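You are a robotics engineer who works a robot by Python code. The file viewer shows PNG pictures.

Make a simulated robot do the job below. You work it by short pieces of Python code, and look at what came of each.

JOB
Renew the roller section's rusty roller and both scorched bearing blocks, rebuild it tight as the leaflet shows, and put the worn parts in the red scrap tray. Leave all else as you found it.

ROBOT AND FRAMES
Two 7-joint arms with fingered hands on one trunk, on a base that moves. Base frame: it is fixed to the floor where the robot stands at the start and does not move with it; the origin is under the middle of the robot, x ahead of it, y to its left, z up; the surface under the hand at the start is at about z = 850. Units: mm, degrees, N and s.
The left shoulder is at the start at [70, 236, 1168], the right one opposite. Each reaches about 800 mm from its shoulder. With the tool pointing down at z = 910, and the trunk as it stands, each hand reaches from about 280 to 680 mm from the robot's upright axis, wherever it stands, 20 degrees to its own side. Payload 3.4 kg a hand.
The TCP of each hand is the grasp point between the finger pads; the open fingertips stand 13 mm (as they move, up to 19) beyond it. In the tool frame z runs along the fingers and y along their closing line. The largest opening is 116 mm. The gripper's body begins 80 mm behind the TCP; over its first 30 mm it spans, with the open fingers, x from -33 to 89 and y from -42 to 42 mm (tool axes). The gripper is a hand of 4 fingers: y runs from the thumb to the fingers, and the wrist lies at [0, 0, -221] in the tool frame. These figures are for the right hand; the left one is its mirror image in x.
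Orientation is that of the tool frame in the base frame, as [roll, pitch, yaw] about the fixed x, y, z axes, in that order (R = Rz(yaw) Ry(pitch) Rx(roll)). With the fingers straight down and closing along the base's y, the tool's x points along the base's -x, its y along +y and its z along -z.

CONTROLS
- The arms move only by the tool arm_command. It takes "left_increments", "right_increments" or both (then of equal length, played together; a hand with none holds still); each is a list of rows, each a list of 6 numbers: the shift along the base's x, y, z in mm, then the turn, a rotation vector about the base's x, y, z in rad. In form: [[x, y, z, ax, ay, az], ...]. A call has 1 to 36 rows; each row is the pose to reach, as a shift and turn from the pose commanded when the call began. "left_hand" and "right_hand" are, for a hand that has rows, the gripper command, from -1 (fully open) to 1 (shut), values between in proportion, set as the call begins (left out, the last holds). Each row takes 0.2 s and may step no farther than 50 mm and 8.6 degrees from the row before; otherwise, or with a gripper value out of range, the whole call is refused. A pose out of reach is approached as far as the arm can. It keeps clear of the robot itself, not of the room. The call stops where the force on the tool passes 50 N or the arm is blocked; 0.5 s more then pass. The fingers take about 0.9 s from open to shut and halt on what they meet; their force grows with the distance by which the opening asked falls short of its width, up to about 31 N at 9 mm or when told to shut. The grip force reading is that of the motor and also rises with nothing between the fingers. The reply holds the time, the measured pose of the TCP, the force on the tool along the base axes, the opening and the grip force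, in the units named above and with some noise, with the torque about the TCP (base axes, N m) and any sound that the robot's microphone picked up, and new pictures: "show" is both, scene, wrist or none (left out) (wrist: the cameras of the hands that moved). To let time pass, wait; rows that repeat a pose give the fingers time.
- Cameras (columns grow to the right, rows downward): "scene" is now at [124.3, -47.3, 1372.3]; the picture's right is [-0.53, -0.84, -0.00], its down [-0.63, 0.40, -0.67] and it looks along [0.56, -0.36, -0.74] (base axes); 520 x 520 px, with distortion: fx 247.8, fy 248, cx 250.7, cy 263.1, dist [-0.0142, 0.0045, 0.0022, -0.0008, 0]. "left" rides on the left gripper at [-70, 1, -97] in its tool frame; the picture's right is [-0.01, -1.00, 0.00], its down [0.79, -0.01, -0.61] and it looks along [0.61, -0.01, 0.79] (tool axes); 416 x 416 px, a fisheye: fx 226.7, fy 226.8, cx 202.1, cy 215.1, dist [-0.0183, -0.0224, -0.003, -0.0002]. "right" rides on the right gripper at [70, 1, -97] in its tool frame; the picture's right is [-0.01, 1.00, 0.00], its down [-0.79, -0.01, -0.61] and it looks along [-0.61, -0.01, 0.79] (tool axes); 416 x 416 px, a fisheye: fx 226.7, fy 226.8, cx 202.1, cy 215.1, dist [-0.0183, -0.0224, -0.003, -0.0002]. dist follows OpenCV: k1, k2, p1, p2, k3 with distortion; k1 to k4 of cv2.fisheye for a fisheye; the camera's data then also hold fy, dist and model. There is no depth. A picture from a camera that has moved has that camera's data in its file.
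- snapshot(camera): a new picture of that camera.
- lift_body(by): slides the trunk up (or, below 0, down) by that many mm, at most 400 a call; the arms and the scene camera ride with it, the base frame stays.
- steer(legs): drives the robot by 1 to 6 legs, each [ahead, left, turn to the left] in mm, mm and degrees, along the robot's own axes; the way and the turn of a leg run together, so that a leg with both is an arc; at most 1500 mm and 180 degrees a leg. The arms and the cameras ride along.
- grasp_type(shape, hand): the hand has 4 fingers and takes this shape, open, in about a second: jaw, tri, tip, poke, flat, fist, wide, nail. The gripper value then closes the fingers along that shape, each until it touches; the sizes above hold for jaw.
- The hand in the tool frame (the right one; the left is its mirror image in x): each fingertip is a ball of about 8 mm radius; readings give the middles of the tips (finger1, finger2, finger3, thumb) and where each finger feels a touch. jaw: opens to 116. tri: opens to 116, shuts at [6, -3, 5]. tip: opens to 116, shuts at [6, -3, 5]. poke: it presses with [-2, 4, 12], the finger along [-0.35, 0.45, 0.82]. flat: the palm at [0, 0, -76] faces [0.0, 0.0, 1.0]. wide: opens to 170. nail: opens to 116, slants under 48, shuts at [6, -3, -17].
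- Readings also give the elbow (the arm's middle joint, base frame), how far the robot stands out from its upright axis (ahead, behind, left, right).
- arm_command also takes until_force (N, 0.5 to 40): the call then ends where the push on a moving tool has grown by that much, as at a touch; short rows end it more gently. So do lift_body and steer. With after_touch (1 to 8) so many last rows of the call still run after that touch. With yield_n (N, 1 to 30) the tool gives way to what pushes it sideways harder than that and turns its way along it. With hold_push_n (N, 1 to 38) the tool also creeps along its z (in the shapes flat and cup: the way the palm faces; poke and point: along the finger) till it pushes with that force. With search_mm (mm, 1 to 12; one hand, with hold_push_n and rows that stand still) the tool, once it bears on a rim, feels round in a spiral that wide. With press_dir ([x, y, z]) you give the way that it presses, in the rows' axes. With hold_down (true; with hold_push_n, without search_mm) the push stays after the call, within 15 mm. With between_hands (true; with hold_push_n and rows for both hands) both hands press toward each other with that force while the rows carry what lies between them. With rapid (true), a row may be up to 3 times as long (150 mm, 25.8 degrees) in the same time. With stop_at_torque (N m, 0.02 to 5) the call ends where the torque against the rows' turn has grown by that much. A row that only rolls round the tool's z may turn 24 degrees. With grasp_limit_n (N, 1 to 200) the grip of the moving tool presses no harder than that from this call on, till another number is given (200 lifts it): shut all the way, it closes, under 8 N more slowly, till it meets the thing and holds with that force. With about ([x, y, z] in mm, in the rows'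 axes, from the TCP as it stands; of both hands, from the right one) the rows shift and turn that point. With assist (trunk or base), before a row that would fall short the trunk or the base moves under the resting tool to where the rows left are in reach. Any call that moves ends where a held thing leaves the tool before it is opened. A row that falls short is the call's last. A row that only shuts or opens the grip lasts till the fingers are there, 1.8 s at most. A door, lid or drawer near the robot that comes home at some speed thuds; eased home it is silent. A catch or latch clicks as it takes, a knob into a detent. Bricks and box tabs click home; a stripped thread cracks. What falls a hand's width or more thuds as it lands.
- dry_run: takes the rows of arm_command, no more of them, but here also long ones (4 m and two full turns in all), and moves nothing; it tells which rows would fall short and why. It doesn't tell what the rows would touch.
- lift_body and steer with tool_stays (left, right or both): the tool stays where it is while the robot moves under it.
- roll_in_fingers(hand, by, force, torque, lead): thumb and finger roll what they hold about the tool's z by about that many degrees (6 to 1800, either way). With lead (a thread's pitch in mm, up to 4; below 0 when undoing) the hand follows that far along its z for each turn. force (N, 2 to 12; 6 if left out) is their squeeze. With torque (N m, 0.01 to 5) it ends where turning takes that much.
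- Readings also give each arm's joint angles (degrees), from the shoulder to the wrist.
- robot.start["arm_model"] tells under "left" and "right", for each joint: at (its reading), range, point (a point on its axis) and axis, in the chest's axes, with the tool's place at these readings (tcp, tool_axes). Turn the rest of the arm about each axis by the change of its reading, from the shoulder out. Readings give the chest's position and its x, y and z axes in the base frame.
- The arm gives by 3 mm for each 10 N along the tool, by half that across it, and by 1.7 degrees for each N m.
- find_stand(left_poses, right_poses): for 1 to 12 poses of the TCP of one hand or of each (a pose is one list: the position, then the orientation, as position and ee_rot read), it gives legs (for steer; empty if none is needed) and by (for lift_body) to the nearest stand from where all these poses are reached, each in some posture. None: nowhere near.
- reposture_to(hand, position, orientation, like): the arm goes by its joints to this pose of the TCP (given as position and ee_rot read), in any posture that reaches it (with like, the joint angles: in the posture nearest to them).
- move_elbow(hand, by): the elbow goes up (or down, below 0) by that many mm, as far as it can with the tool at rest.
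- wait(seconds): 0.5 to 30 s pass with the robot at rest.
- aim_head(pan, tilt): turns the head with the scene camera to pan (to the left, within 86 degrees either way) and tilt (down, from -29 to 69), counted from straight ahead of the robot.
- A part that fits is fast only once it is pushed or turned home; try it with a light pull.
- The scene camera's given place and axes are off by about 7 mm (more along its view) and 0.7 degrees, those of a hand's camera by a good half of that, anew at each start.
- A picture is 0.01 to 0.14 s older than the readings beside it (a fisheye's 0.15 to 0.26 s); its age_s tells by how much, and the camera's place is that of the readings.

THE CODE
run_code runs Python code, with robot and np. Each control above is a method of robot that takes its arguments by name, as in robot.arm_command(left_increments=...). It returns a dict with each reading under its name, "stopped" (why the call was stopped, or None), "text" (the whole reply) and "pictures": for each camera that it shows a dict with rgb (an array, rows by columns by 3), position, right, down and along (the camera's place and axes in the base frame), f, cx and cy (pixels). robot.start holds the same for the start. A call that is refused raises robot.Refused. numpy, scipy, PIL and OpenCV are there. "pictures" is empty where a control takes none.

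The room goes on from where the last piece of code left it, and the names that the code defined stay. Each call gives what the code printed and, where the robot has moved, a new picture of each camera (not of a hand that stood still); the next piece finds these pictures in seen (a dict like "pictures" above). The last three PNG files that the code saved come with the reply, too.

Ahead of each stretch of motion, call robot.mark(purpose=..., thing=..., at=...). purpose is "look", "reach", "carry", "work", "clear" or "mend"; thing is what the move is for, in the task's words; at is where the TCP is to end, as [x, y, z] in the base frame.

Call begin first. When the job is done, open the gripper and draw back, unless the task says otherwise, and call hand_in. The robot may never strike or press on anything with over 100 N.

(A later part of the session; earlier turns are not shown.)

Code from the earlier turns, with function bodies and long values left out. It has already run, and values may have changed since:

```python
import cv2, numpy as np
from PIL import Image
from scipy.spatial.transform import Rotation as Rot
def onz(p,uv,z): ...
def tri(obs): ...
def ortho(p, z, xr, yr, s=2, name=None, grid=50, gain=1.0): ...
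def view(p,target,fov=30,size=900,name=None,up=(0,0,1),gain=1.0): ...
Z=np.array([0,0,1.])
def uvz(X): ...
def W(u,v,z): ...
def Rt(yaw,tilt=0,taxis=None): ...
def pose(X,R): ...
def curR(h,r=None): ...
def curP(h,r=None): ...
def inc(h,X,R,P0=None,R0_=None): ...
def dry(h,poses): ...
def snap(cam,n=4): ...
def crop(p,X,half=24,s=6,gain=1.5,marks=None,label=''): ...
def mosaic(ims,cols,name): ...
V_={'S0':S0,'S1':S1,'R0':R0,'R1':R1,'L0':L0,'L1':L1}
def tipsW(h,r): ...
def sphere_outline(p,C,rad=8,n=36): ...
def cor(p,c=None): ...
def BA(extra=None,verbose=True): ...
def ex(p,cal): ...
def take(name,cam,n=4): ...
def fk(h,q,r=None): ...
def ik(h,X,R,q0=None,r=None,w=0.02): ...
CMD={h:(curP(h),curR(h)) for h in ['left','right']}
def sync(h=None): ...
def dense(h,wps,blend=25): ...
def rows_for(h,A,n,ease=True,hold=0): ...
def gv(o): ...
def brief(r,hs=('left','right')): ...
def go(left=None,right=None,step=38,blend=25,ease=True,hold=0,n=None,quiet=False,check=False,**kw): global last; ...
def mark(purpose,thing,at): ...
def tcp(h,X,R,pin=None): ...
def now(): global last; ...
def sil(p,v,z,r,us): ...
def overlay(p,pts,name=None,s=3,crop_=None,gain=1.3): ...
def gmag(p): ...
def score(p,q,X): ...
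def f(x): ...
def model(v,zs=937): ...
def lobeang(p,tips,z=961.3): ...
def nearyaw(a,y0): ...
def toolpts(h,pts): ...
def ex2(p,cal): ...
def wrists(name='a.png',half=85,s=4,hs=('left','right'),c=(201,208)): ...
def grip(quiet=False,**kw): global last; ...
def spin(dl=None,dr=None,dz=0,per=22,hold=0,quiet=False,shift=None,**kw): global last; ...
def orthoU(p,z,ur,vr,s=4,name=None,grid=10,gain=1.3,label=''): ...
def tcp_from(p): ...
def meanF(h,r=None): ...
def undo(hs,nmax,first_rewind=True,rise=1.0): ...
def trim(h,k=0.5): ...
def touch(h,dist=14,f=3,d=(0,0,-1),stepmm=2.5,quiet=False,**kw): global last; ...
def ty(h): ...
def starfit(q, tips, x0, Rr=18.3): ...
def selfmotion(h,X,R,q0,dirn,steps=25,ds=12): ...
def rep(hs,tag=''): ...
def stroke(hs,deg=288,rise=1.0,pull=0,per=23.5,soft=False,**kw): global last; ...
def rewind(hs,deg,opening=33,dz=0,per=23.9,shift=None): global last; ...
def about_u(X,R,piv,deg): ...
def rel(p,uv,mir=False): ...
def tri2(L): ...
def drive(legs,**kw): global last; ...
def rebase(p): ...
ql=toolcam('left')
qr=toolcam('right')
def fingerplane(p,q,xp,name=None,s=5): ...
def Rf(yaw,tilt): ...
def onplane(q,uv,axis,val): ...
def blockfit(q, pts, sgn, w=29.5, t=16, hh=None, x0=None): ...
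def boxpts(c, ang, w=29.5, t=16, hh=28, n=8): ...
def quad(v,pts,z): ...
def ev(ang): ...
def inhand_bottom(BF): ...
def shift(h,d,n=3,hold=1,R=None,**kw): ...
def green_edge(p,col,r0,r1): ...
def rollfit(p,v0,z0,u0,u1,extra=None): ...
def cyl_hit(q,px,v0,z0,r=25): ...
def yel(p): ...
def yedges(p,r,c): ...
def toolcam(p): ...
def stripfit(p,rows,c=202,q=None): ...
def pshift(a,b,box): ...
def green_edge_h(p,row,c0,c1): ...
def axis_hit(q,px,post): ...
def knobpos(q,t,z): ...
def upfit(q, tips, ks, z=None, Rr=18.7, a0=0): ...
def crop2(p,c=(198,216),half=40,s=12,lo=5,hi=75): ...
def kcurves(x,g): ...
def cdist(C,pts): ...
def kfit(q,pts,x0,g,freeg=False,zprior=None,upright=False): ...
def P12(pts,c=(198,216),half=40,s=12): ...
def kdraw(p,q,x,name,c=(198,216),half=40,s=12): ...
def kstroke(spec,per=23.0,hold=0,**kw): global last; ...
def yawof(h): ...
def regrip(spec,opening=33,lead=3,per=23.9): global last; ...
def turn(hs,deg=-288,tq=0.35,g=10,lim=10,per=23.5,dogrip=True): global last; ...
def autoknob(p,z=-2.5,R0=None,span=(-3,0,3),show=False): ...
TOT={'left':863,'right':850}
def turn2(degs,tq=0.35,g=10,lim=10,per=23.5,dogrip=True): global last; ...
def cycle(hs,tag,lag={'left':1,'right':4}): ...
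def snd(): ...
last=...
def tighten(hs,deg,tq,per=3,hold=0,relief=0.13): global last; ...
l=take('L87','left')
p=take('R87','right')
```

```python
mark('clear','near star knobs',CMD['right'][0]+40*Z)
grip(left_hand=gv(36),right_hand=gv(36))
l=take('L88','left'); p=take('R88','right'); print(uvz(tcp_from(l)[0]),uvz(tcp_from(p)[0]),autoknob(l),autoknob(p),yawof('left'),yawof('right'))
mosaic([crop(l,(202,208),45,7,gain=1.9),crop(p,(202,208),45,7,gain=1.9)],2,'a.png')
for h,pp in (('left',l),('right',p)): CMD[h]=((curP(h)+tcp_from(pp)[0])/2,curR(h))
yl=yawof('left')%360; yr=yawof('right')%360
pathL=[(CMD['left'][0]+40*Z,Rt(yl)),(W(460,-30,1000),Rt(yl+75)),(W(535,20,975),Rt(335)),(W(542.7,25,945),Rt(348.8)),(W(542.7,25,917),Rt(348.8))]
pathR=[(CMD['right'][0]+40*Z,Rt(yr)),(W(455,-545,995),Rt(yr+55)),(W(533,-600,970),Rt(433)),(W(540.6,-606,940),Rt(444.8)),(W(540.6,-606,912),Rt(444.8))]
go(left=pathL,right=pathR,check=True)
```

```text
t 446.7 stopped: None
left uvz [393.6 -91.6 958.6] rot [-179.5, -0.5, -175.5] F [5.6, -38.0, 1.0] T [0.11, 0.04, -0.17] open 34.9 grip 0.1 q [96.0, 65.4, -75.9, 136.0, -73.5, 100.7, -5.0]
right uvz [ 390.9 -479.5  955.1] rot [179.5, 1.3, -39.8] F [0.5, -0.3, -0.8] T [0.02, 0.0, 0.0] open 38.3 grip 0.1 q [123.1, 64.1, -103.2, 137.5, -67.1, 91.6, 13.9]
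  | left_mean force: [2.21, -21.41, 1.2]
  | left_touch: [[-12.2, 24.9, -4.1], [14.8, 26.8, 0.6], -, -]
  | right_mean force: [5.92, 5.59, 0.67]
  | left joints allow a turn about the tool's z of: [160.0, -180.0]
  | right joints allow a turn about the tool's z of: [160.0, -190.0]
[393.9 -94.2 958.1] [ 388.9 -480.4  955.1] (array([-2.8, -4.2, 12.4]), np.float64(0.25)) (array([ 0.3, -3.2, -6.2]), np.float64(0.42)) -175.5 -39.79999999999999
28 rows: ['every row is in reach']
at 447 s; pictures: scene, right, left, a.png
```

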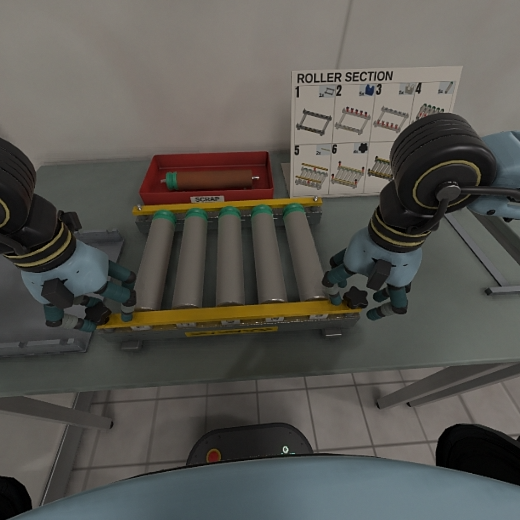

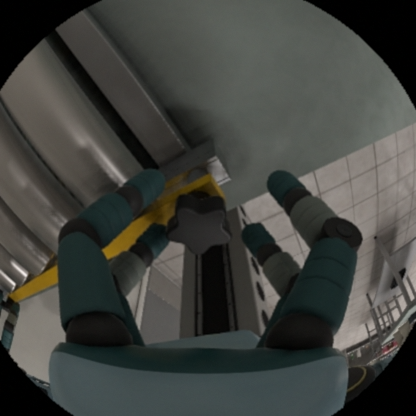

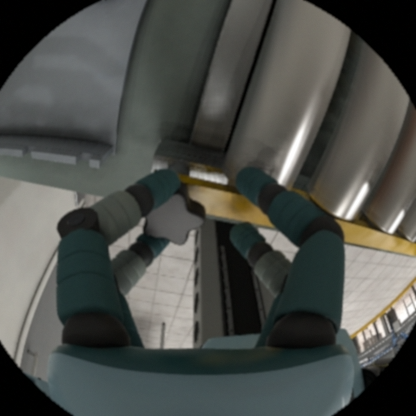

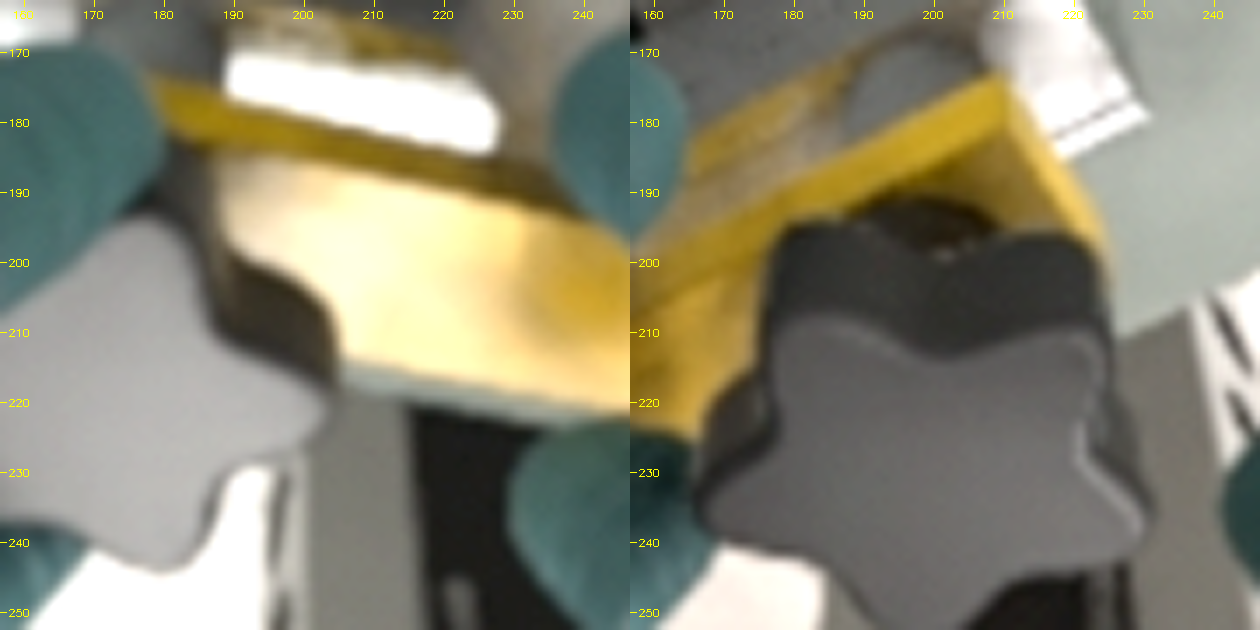

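```python
print(last['left_fingertips'])
mark('mend','near left star knob',curP('left')+[0,-3,0])
last=robot.arm_command(left_increments=[[1,-9,0,0,0,0],[2,-16,0,0,0,0],[2,-16,0,0,0,0],[2,-16,0,0,0,0]])
brief(last); print(last['left_fingertips'])
l=take('L89','left'); s=take('S89','scene')
mosaic([crop(l,(180,208),60,7,gain=1.6)],1,'a.png')
```

```text
[[-18.8, 16.9, 2.0], [18.7, 26.2, 4.2], [18.7, -25.8, 5.2], [-20.2, -26.1, 4.7]]
t 448.1 stopped: None
left uvz [ 394.  -101.7  958.5] rot [-179.8, 0.1, -177.3] F [-3.0, -24.7, 4.3] T [0.18, 0.01, -0.04] open 38.7 grip 0.1 q [96.0, 62.1, -76.0, 135.0, -74.2, 100.8, -4.6]
right uvz [ 388.9 -478.7  955.9] rot [179.5, 1.2, -39.8] F [-0.2, 0.0, 0.4] T [-0.01, -0.01, -0.01] open 36.0 grip 0.0 q [123.0, 64.2, -103.3, 137.2, -67.3, 91.6, 13.6]
  | left_mean force: [-2.82, -26.53, 4.1]
  | left_touch: [[-12.9, 34.7, -3.3], [14.8, 34.3, -0.7], -, -]
  | right_mean force: [0.28, -0.19, -0.19]
  | left joints allow a turn about the tool's z of: [170.0, -180.0]
[[-19.2, 29.5, 4.7], [19.3, 32.7, 6.7], [18.7, -25.8, 5.2], [-20.2, -26.1, 4.7]]
at 448 s; pictures: scene, left, a.png
```

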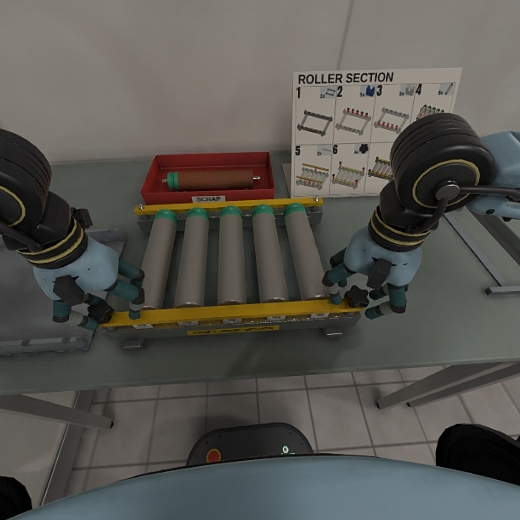

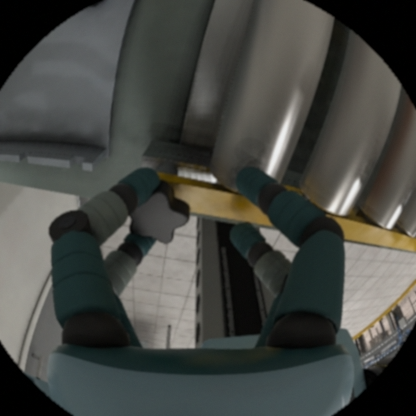

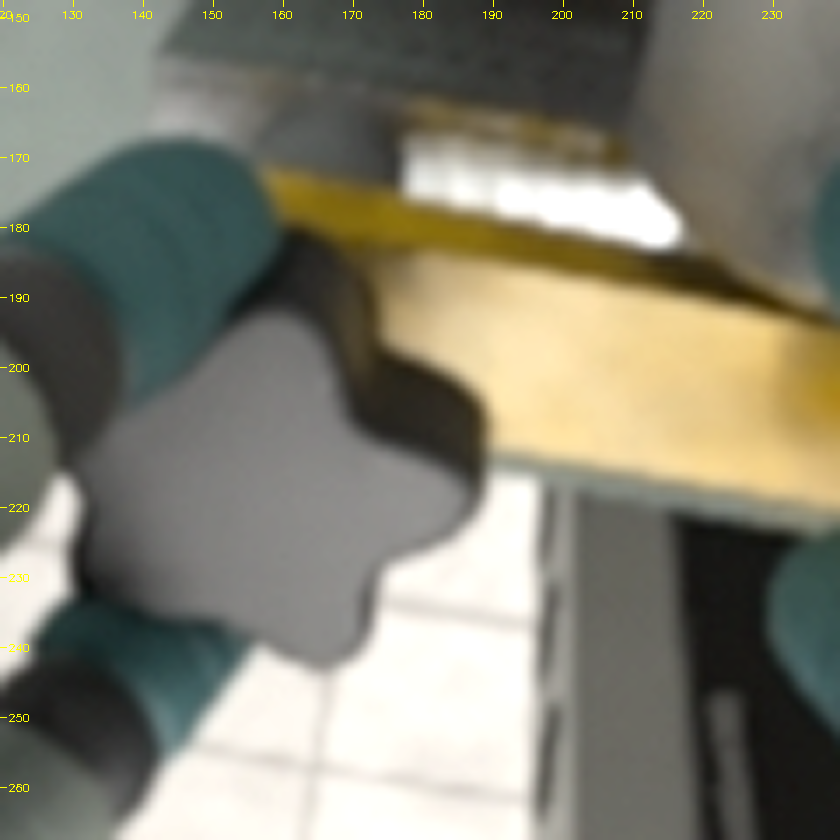

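```python
last=robot.arm_command(left_increments=[[-0.5,-4,0,0,0,0]]*8)
brief(last,['left']); print(last['left_fingertips'])
```

```text
t 450.4 stopped: None
left uvz [394.8 -99.5 958.2] rot [179.9, 0.3, -177.6] F [-0.4, -6.8, 5.8] T [0.23, -0.08, -0.3] open 37.2 grip 0.1 q [96.2, 61.1, -76.0, 134.9, -74.2, 101.3, -4.0]
  | left_mean force: [-0.23, -11.86, 5.4]
  | left_touch: [[-12.8, 33.2, -2.7], [14.6, 34.1, 0.3], -, -]
  | right_mean force: [-0.1, 0.12, 0.01]
  | left joints allow a turn about the tool's z of: [170.0, -180.0]
[[-18.2, 26.8, 5.2], [18.9, 30.5, 4.9], [18.7, -25.8, 5.2], [-20.2, -26.1, 4.7]]
at 450 s; pictures: scene
```

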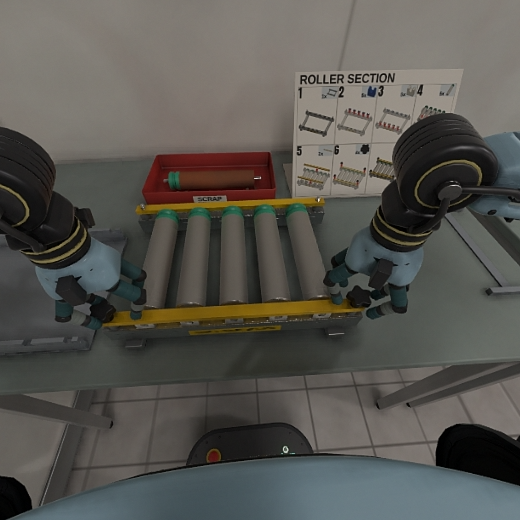

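```python
rows=[[0,-0.7,3.0*(i+1),0,0,0] for i in range(9)]
last=robot.arm_command(left_increments=rows,until_force=20)
brief(last,['left']); print(last['left_fingertips'])
l=take('L90','left'); print(uvz(tcp_from(l)[0]))
mosaic([crop(l,(180,200),60,7,gain=1.6)],1,'a.png')
```

```text
t 451.9 stopped: stopped in row 5 (left hand): the force on the tool changed by as much as was asked; the commanded pose now lies on the row's line, as far along as the tool got
left uvz [393.7 -97.5 960.5] rot [-179.5, -0.2, -177.5] F [-2.1, -1.1, -2.7] T [0.08, 0.07, -0.29] open 35.5 grip 0.0 q [95.9, 61.4, -75.5, 134.9, -73.8, 101.2, -4.2]
  | left_touch: [[-12.6, 31.9, -2.0], [14.0, 33.4, 2.9], -, -]
  | left joints allow a turn about the tool's z of: [170.0, -180.0]
  | stopped in row 5 (left hand): the force on the tool changed by as much as was asked; the commanded pose now lies on the row's line, as far along as the tool got
[[-18.8, 24.5, 4.9], [18.6, 29.0, 5.2], [18.7, -25.8, 5.2], [-20.2, -26.1, 4.7]]
[394.7 -99.9 958.9]
at 452 s; pictures: scene, a.png
```

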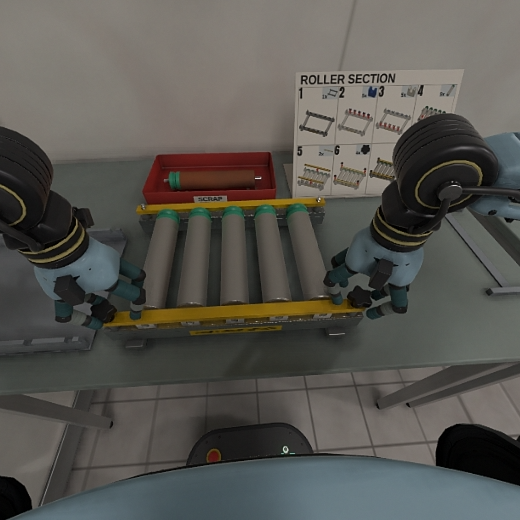

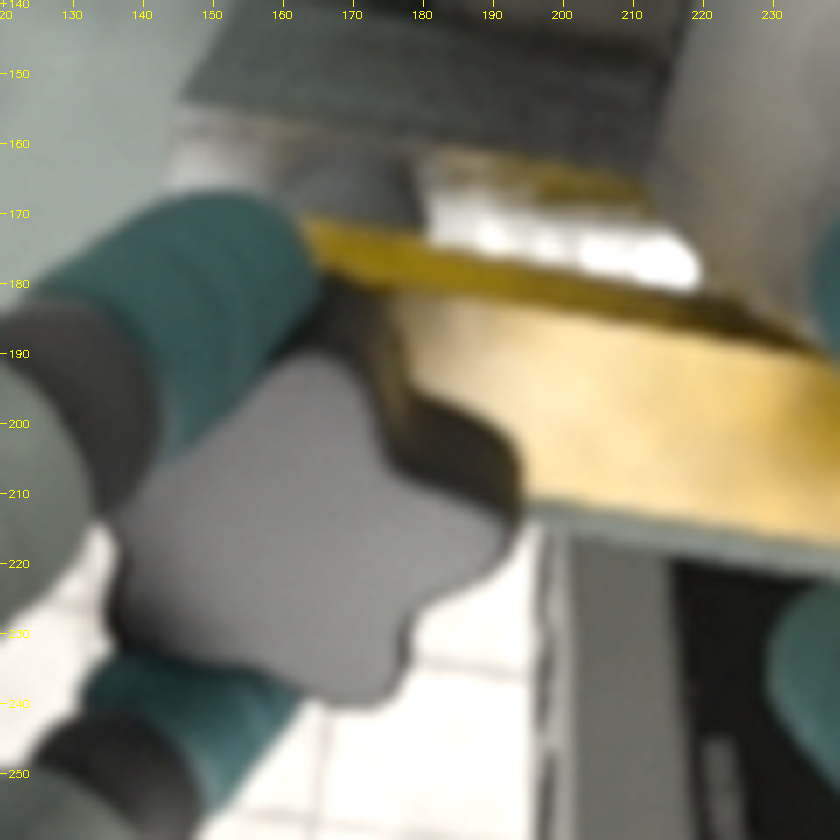

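```python
Rh=curR('left'); piv=Rh.apply([-12.6,31.9,0.0]); ax=Rh.apply([0,1,0.]); print(piv,ax)
rows=[]
for i in range(1,9):
    Q=Rot.from_rotvec(ax*np.radians(2.0*i)); d=piv-Q.apply(piv)+Z*(2.5+0.35*i)
    rows.append([float(t) for t in d]+[float(t) for t in Q.as_rotvec()])
print('finger2 rise',(Q.apply(Rh.apply([19,29,5.])-piv)+piv-Rh.apply([19,29,5.]))[2])
print(robot.dry_run(left_increments=rows)['text'].split('\n')[0])
last=robot.arm_command(left_increments=rows,until_force=22)
brief(last,['left']); print(last['left_fingertips'])
l=take('L91','left'); print(uvz(tcp_from(l)[0]))
mosaic([crop(l,(180,200),60,7,gain=1.6)],1,'a.png')
```

```text
[11.19555464 32.41798332 -0.32235699] [-0.04364816  0.99900885 -0.00872648]
finger2 rise 8.903976447449978
every row is in reach
t 454.2 stopped: None
left uvz [394.  -95.1 968.3] rot [-179.7, -15.7, -177.3] F [-4.4, 7.6, -2.3] T [0.02, -0.03, -0.07] open 41.3 grip 0.0 q [93.4, 57.8, -75.8, 122.3, -63.2, 106.2, -9.3]
  | left_touch: [-, [14.4, 17.8, 10.7], -, -]
  | left joints allow a turn about the tool's z of: [160.0, -190.0]
[[-19.3, 43.1, 6.5], [18.7, 17.3, 1.9], [18.7, -25.8, 5.2], [-20.2, -26.1, 4.7]]
[394.3 -95.2 967.6]
at 454 s; pictures: scene, left, a.png
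```

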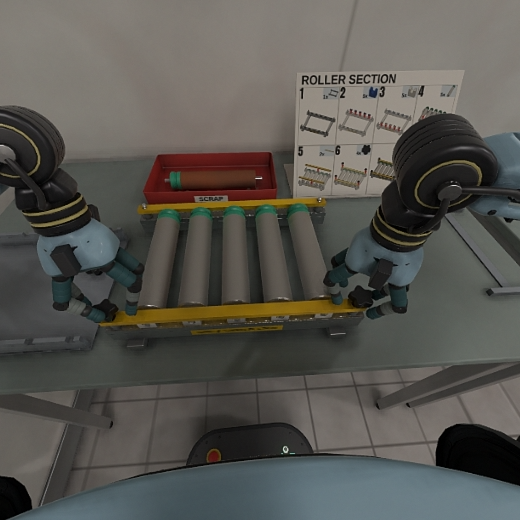

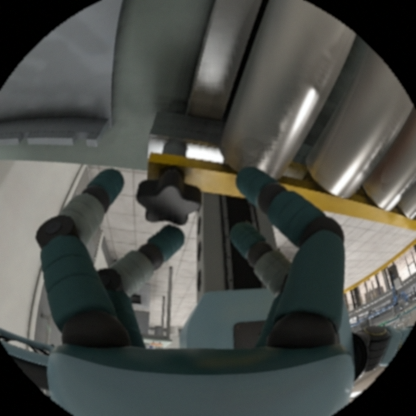

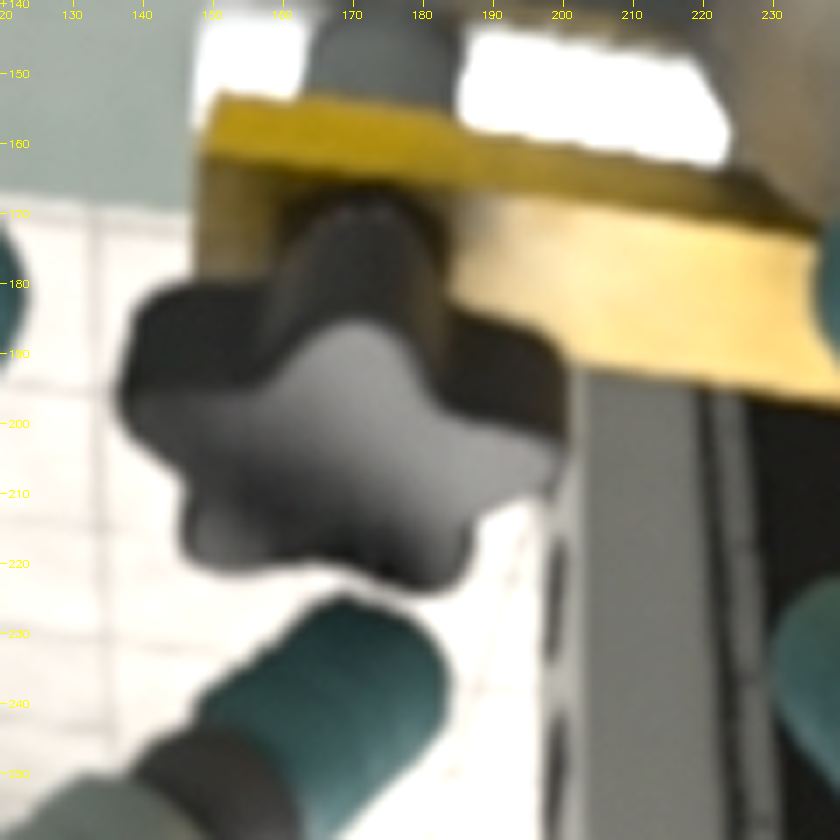

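```python
l=take('L91','left'); p=take('R91','right'); s=take('S91','scene')
print('L91',lobeang(l,[(170,185),(199.5,205),(184,224),(148,220),(136.5,197)],958.5))
print('L90',lobeang(V_['L90'],[(166,190),(193.5,214),(173,240.5),(137.5,232),(135,206)],958.5)[0])
def toolang(pp,tips,ks,z=-3):
    r=upfit(toolcam(pp),tips,ks,z=z); y=tcp_from(pp)[1].as_euler('xyz',degrees=True)[2]; return r,round((y-r[1])%36,1)
print('L87',toolang(V_['L87'],[(202,247),(229,223),(206,197),(165.8,235.5)],[0,1,2,4]))
print('L90',toolang(V_['L90'],[(173,240.5),(193.5,214),(166,190),(137,232)],[0,1,2,4],z=-1))
print('L88',toolang(V_['L88'],[(181,244),(204,219),(177,193)],[0,1,2],z=-2))
print('R87',toolang(V_['R87'],[(205,250),(237.5,235),(187,201),(174,232)],[0,1,3,4]))
print('R91',autoknob(p,z=-4,span=(-6,-3,0,3)),yawof('right'))
mosaic([crop(p,(200,215),50,6,gain=1.6),crop(l,(170,200),50,6,gain=1.6)],2,'a.png')
mosaic([orthoU(V_[k],907,(330,800),(-560,0),s=1.2,grid=50,label=k) for k in ('S60','S91')],2,'b.png')
```

```text
L91 (np.float64(64.04739315605231), np.float64(18.6899827399386), array([ 369.61680564, -138.20015873,  958.5       ]))
L90 59.73088894851003
L87 ((array([ 2. ,  3.8, -3. ]), np.float64(-15.1), np.float64(4.3)), np.float64(19.3))
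L90 ((array([-0.3, 22.2, -1. ]), np.float64(15.7), np.float64(4.9)), np.float64(22.9))
L88 ((array([ 1.3, 17.1, -2. ]), np.float64(17.1), np.float64(1.8)), np.float64(23.5))
R87 ((array([-1.8,  3.3, -3. ]), np.float64(3.6), np.float64(0.3)), np.float64(27.8))
R91 (array([  2.3,   3.6, -26.8]), np.float64(0.4)) -39.79999999999999
at 454 s; pictures: a.png, b.png
```

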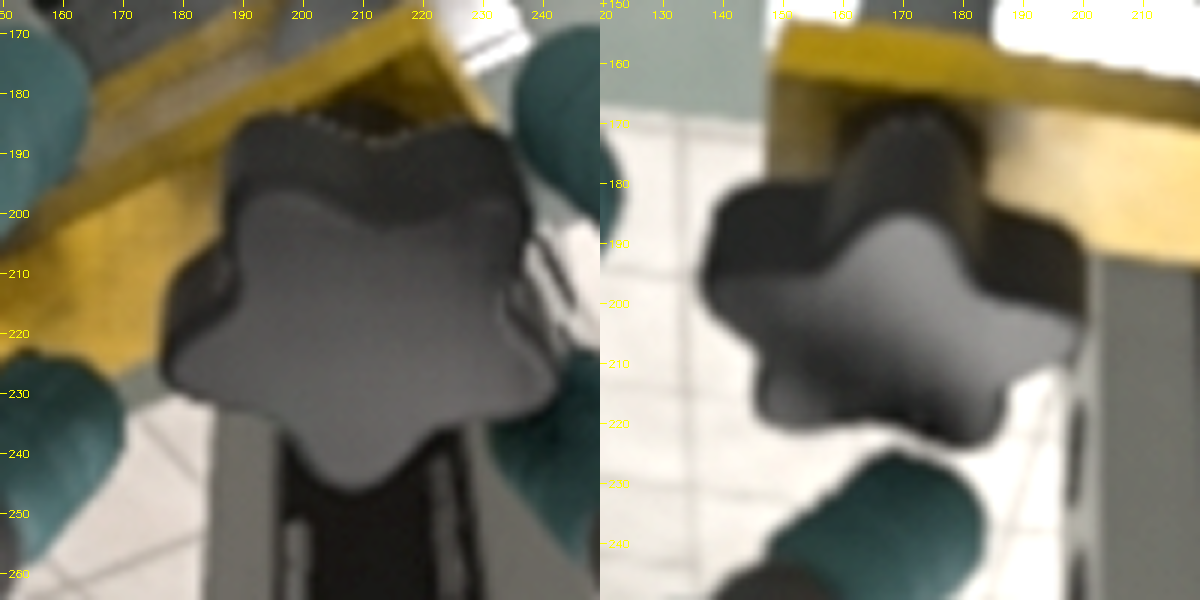

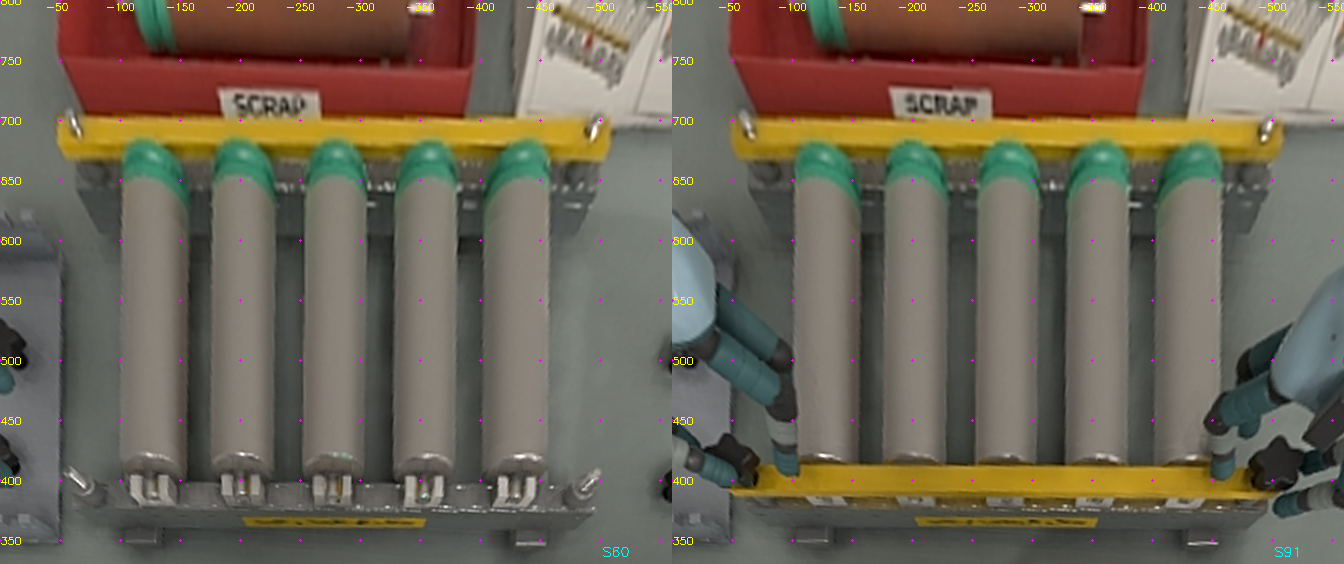

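```python
CMD['left']=(W(394.5,-97.5,968.5),Rot.from_euler('xyz',[-179.8,-15.8,-177.4],degrees=True))
CMD['right']=(W(388.5,-479.3,955.8),Rot.from_euler('xyz',[179.7,0.9,-39.8],degrees=True))
yl=182.6; yr=320.2
pathL=[(CMD['left'][0]+30*Z,Rot.from_euler('xyz',[180,-8,yl],degrees=True)),(W(460,-35,1003),Rt(yl+75)),(W(535,20,975),Rt(335)),(W(542.7,25,945),Rt(348.8)),(W(542.7,25,917),Rt(348.8))]
pathR=[(CMD['right'][0]+40*Z,Rt(yr)),(W(455,-545,995),Rt(yr+55)),(W(533,-600,970),Rt(433)),(W(540.6,-606,940),Rt(444.8)),(W(540.6,-606,912),Rt(444.8))]
go(left=pathL,right=pathR,check=True)
mark('reach','far star knobs',W(540.6,-606,912))
go(left=pathL,right=pathR,hold=1)
l=take('L92','left'); p=take('R92','right'); s=take('S92','scene')
print(uvz(tcp_from(l)[0]),uvz(tcp_from(p)[0]))
mosaic([crop(l,(202,170),45,7,gain=2),crop(p,(202,170),45,7,gain=2)],2,'a.png')
mosaic([crop(s,W(388.3,-77.7,950),20,15,gain=2),crop(s,W(387.1,-477.8,950),20,15,gain=2)],2,'b.png')
```

```text
28 rows: ['every row is in reach']
!! off by 5.7 right
t 461.3 stopped: None
left uvz [544.6  23.  916.5] rot [179.9, -0.1, -10.9] F [-0.9, -0.7, -0.6] T [0.02, 0.0, 0.0] open 35.2 grip 0.1 q [95.8, 62.1, -88.7, 100.2, -86.2, 95.6, 125.3]
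right uvz [ 544.3 -601.6  911.8] rot [179.7, 0.1, 84.6] F [0.4, 0.2, 0.1] T [-0.01, -0.01, 0.01] open 36.0 grip 0.0 q [106.9, 67.3, -102.4, 103.5, -83.2, 91.3, -147.0]
  | left joints allow a turn about the tool's z of: [290.0, -40.0]
  | right joints allow a turn about the tool's z of: [320.0, -20.0]
[544.8  23.  916. ] [ 545.9 -604.5  912.6]
at 461 s; pictures: scene, right, left, a.png, b.png
```

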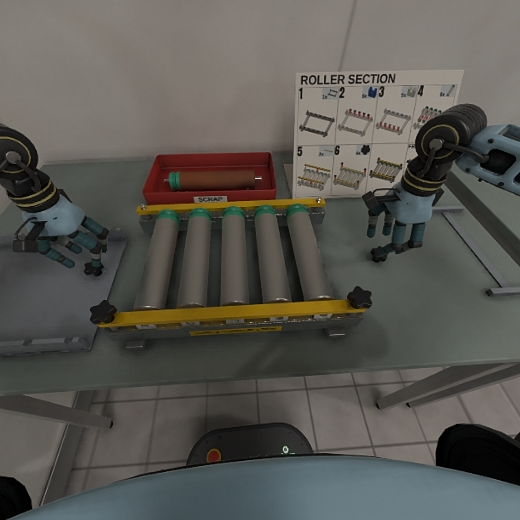

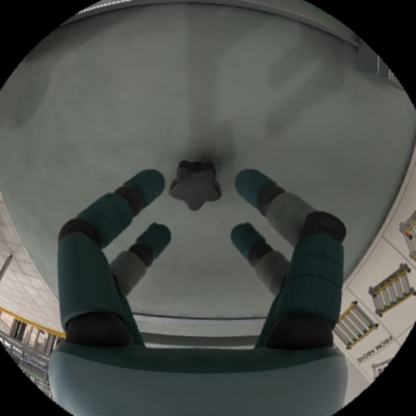

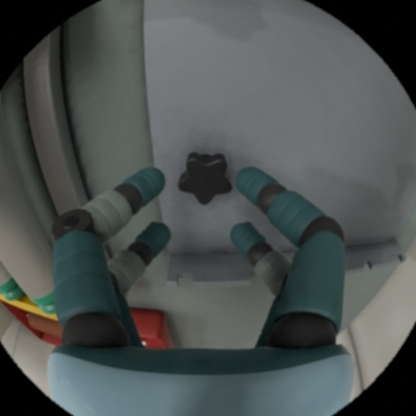

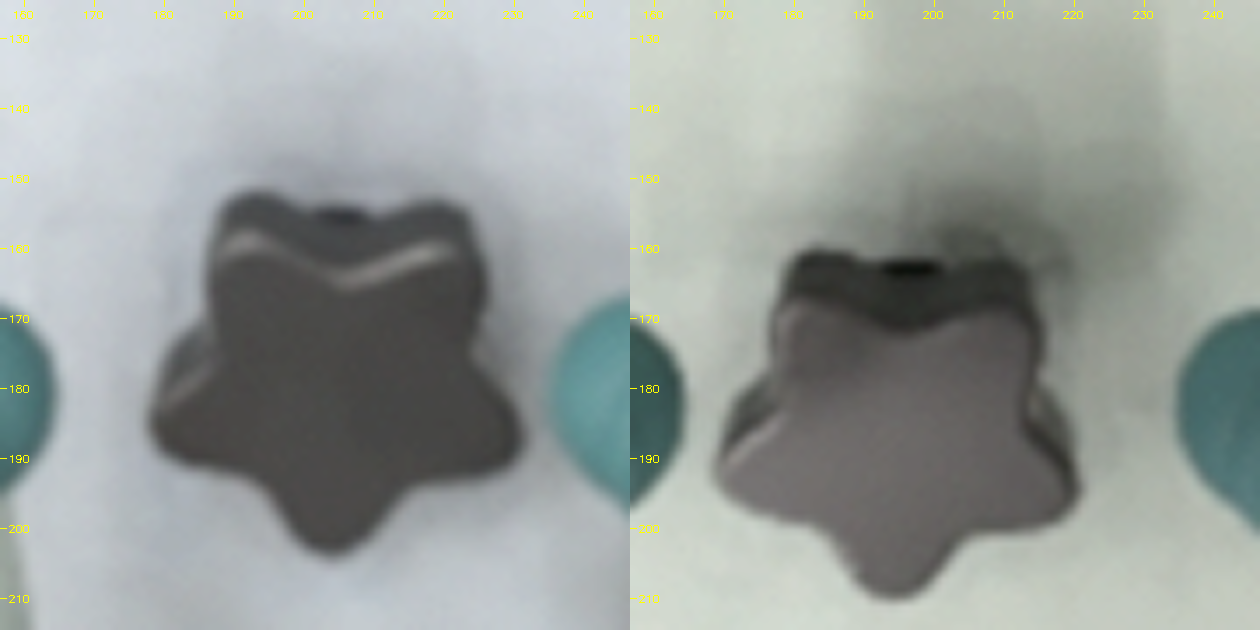

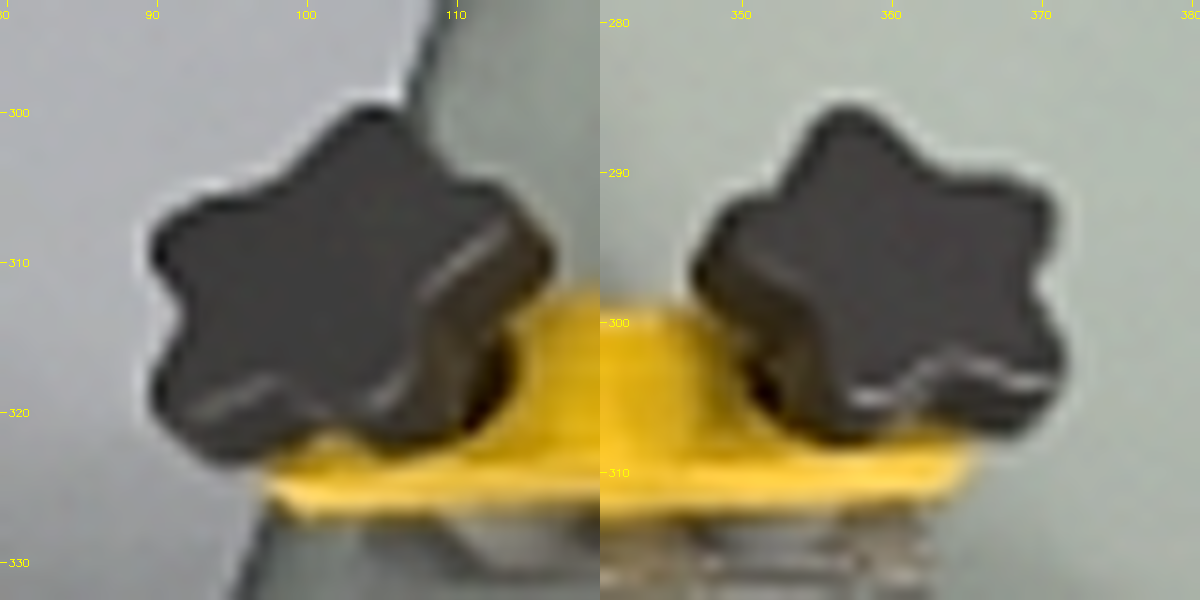

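```python
kl=autoknob(V_['L92'],z=36.7,span=(-4,0,4)); kr=autoknob(V_['R92'],z=37.6,span=(-4,0,4)); print(kl,kr)
print(upfit(ql,[(204,203.8),(231,188),(222,159.5),(190,157.8),(177.8,186.5)],range(5),z=36.7),upfit(qr,[(194.5,210.3),(220.7,195),(211.5,168.5),(180,167.3),(168.5,193.5)],range(5),z=37.6))
s=V_['S92']
print(lobeang(s,[(104.5,299.3),(114,306),(105,320),(90,319.5),(89.5,308.5)],958.5),lobeang(s,[(356.8,285.3),(370.5,292),(371,303.5),(357.5,305.5),(348.5,293.5)],958.5))
CMD['left']=(W(544.7,23,916.3),Rt(349)); CMD['right']=(W(545.1,-603,912.2),Rt(444.7))
tg={}
for h,d in (('left',[kl[0][0],kl[0][1],39.5]),('right',[kr[0][0],kr[0][1],40.4])):
    X,R=CMD[h]; tg[h]=[(X+R.apply([d[0],d[1],15]),R),(X+R.apply(d),R)]
print({h:uvz(tg[h][-1][0]) for h in tg})
```

```text
(array([-2. , -2.7,  2.3]), np.float64(0.92)) (array([ -2.8,  -4.1, -31.9]), np.float64(0.84))
(array([-2.4, -2.8, 36.7]), np.float64(1.8), np.float64(2.6)) (array([-2.4, -4.3, 37.6]), np.float64(2.6), np.float64(2.5))
(np.float64(62.71953742872453), np.float64(18.929026327134817), array([ 371.6558209 , -138.87357331,  958.5       ])) (np.float64(63.7584723326334), np.float64(18.968638529473864), array([ 305.60900985, -533.60449007,  958.5       ]))
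{'left': array([542.8,  25.8, 876.8]), 'right': array([ 541.2, -606.1,  871.8])}
at 461 s; pictures: none, as the robot has not moved
```

```python
for h,a in (('left',2.4),('right',3.0)):
    tg[h]=[(X,Rot.from_rotvec([0,0,-np.radians(a)])*R) for X,R in tg[h]]
mark('reach','far star knobs',tg['right'][-1][0])
go(**tg,n=4,hold=1,blend=8)
l=take('L93','left'); p=take('R93','right'); kl=autoknob(l); kr=autoknob(p); print(kl,kr)
if max(np.hypot(*kl[0][:2]),np.hypot(*kr[0][:2]))<2.6:
    grip(left_hand=gv(9),right_hand=gv(9),grasp_limit_n=8)
    print(last['left_fingertips'],last['right_fingertips'])
l=take('L94','left'); p=take('R94','right')
mosaic([crop(l,(202,208),45,7,gain=2),crop(p,(202,208),45,7,gain=2)],2,'a.png')
```

```text
!! off by 6.3 right
t 462.6 stopped: None
left uvz [541.   24.9 876.3] rot [179.8, -0.3, -13.4] F [0.3, -0.3, 0.7] T [-0.01, -0.02, 0.01] open 35.2 grip 0.0 q [91.4, 63.6, -90.3, 101.8, -89.3, 90.3, 122.6]
right uvz [ 535.5 -603.5  871.6] rot [179.8, -0.1, 81.8] F [0.4, 0.4, -0.8] T [0.01, 0.03, 0.02] open 36.0 grip 0.1 q [102.7, 69.0, -104.2, 105.8, -86.5, 86.4, -143.4]
  | left joints allow a turn about the tool's z of: [290.0, -50.0]
  | right joints allow a turn about the tool's z of: [310.0, -20.0]
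(array([ 2.4, -0.1,  0.2]), np.float64(0.67)) (array([ -0.3,   3.3, -35.1]), np.float64(0.64))
at 463 s; pictures: scene, right, left, a.png
```

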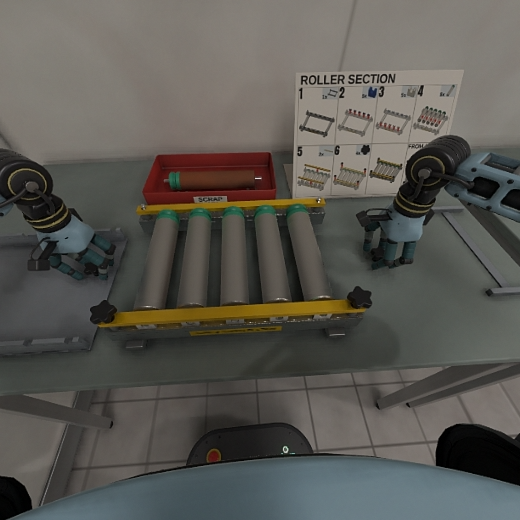

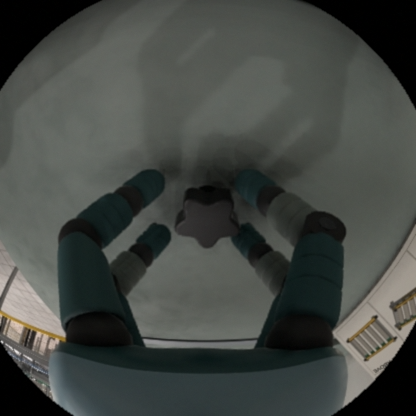

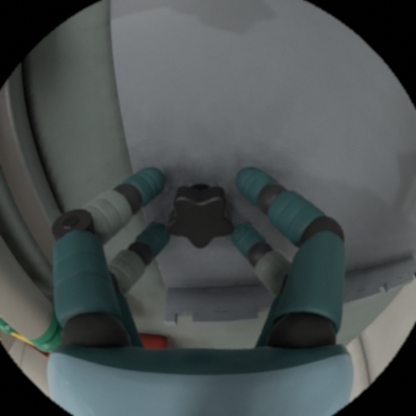

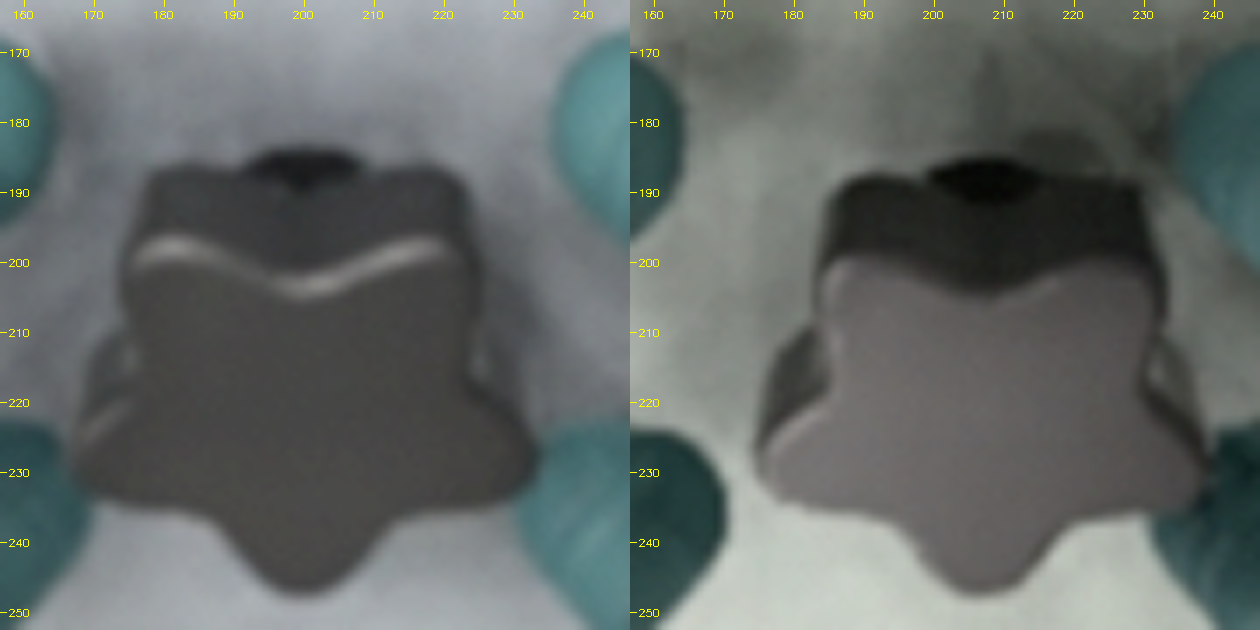

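```python
CMD['left']=(W(541,25,876.4),CMD['left'][1]); CMD['right']=(W(536.3,-604.6,871.8),CMD['right'][1])
shift('right',CMD['right'][1].apply([0,2.4,0]),n=1,hold=0,quiet=True)
grip(left_hand=gv(9),right_hand=gv(9),grasp_limit_n=8)
print(last['left_fingertips'],last['right_fingertips'])
l=take('L94','left'); p=take('R94','right')
mosaic([crop(l,(202,208),45,7,gain=2),crop(p,(202,208),45,7,gain=2)],2,'a.png')
pathL=[(W(541,25,940),Rt(346.6)),(W(570,5,997),Rt(352)),(W(657,-78.3,997),Rt(369))]
pathR=[(W(538.5,-604.5,940),Rt(441.7)),(W(565,-575,997),Rt(446)),(W(657.1,-479.3,997),Rt(460))]
go(left=pathL,right=pathR,check=True)
```

```text
t 464.5 stopped: None
left uvz [541.1  25.  876.3] rot [179.8, -0.3, -13.4] F [0.0, 0.1, 0.3] T [-0.01, 0.02, -0.04] open 13.6 grip 8.5 q [91.4, 63.6, -90.3, 101.8, -89.3, 90.3, 122.7]
right uvz [ 538.8 -603.4  873.2] rot [179.8, -0.1, 81.8] F [0.2, -0.5, -0.3] T [0.0, 0.0, -0.01] open 15.3 grip 5.7 q [102.6, 68.7, -104.1, 105.3, -86.4, 86.4, -143.7]
  | left_mean force: [0.07, -0.07, -0.03]
  | left_touch: [[-13.7, 10.2, 3.2], [14.6, 5.6, 3.0], [15.3, -9.0, 3.2], [-14.2, -9.3, 3.0]]
  | right_mean force: [0.04, 0.23, 0.04]
  | right_touch: [[13.4, 7.7, 3.0], [-16.1, 4.6, 2.9], [-14.2, -11.7, 1.6], [13.6, -12.7, -0.7]]
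  | left joints allow a turn about the tool's z of: [290.0, -50.0]
  | right joints allow a turn about the tool's z of: [310.0, -20.0]
[[-19.4, 12.6, 3.1], [19.6, 10.3, 2.9], [18.9, -12.2, 3.0], [-19.2, -10.1, 2.9]] [[18.9, 12.1, 3.2], [-19.4, 9.9, 2.0], [-18.7, -15.0, 3.3], [18.8, -10.4, 3.6]]
9 rows: ['every row is in reach']
at 465 s; pictures: scene, right, left, a.png
```

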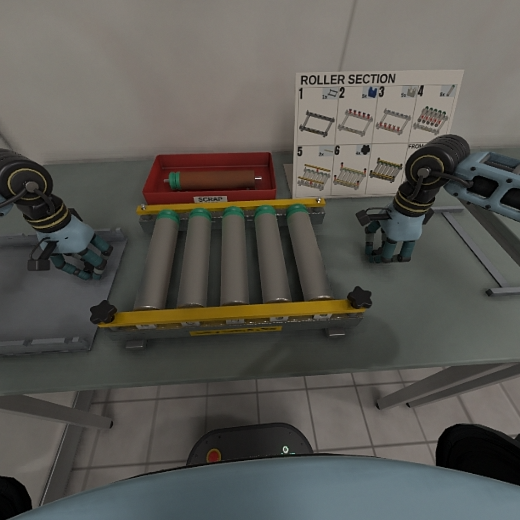

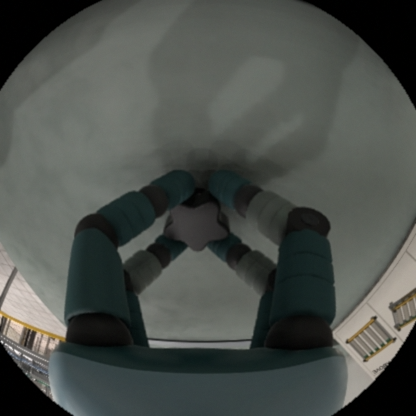

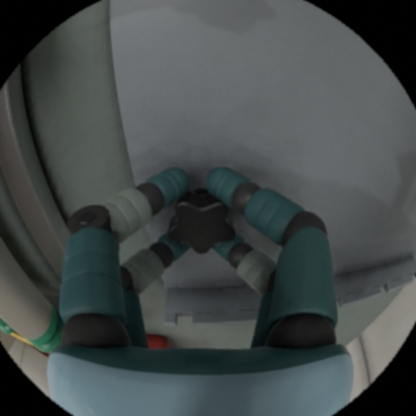

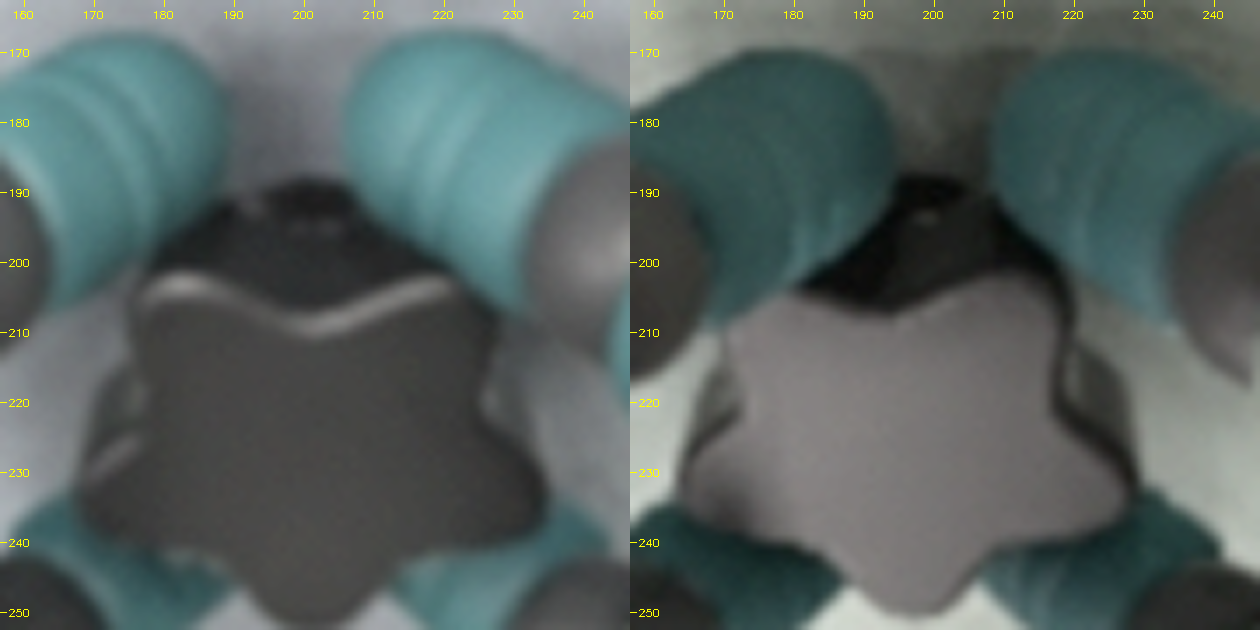

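```python
CMD['right']=(W(538.8,-604.3,872.4),CMD['right'][1])
mark('carry','far star knobs',W(657.1,-479.3,997))
go(left=pathL,right=pathR,hold=1,step=30)
l=take('L95','left',8); p=take('R95','right',8)
print(uvz(tcp_from(l)[0]),uvz(tcp_from(p)[0]))
Image.fromarray(crop2(l,hi=85)).save('a.png'); Image.fromarray(crop2(p,hi=85)).save('b.png')
mosaic([crop(l,(202,165),24,12,gain=1.2),crop(p,(202,168),24,12,gain=1.2)],2,'c.png')
```

```text
t 468.3 stopped: None
left uvz [657.  -77.9 999.8] rot [-180.0, -0.1, 9.0] F [-0.8, 0.5, -0.3] T [0.03, 0.01, 0.01] open 12.8 grip 8.1 q [103.5, 25.7, -88.2, 56.9, -84.0, 102.8, 138.8]
right uvz [ 658.7 -480.8  995.7] rot [179.9, 0.1, 99.8] F [0.1, 0.5, 0.3] T [-0.01, 0.02, 0.01] open 14.0 grip 5.6 q [107.6, 29.2, -95.9, 62.2, -78.0, 99.4, -164.5]
  | left_touch: [[-15.0, 9.2, 3.0], [15.1, 6.6, 3.2], [15.0, -9.1, 3.0], [-14.5, -9.0, 3.6]]
  | right_touch: [[14.1, 7.0, 3.5], [-16.7, 3.5, 2.9], [-13.5, -11.7, 2.3], [13.8, -12.2, -0.3]]
  | left joints allow a turn about the tool's z of: [310.0, -30.0]
  | right joints allow a turn about the tool's z of: [350.0, 0.0]
[659.1 -76.8 997.5] [ 659.6 -481.5  995.7]
at 468 s; pictures: scene, right, left, a.png, b.png, c.png
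```

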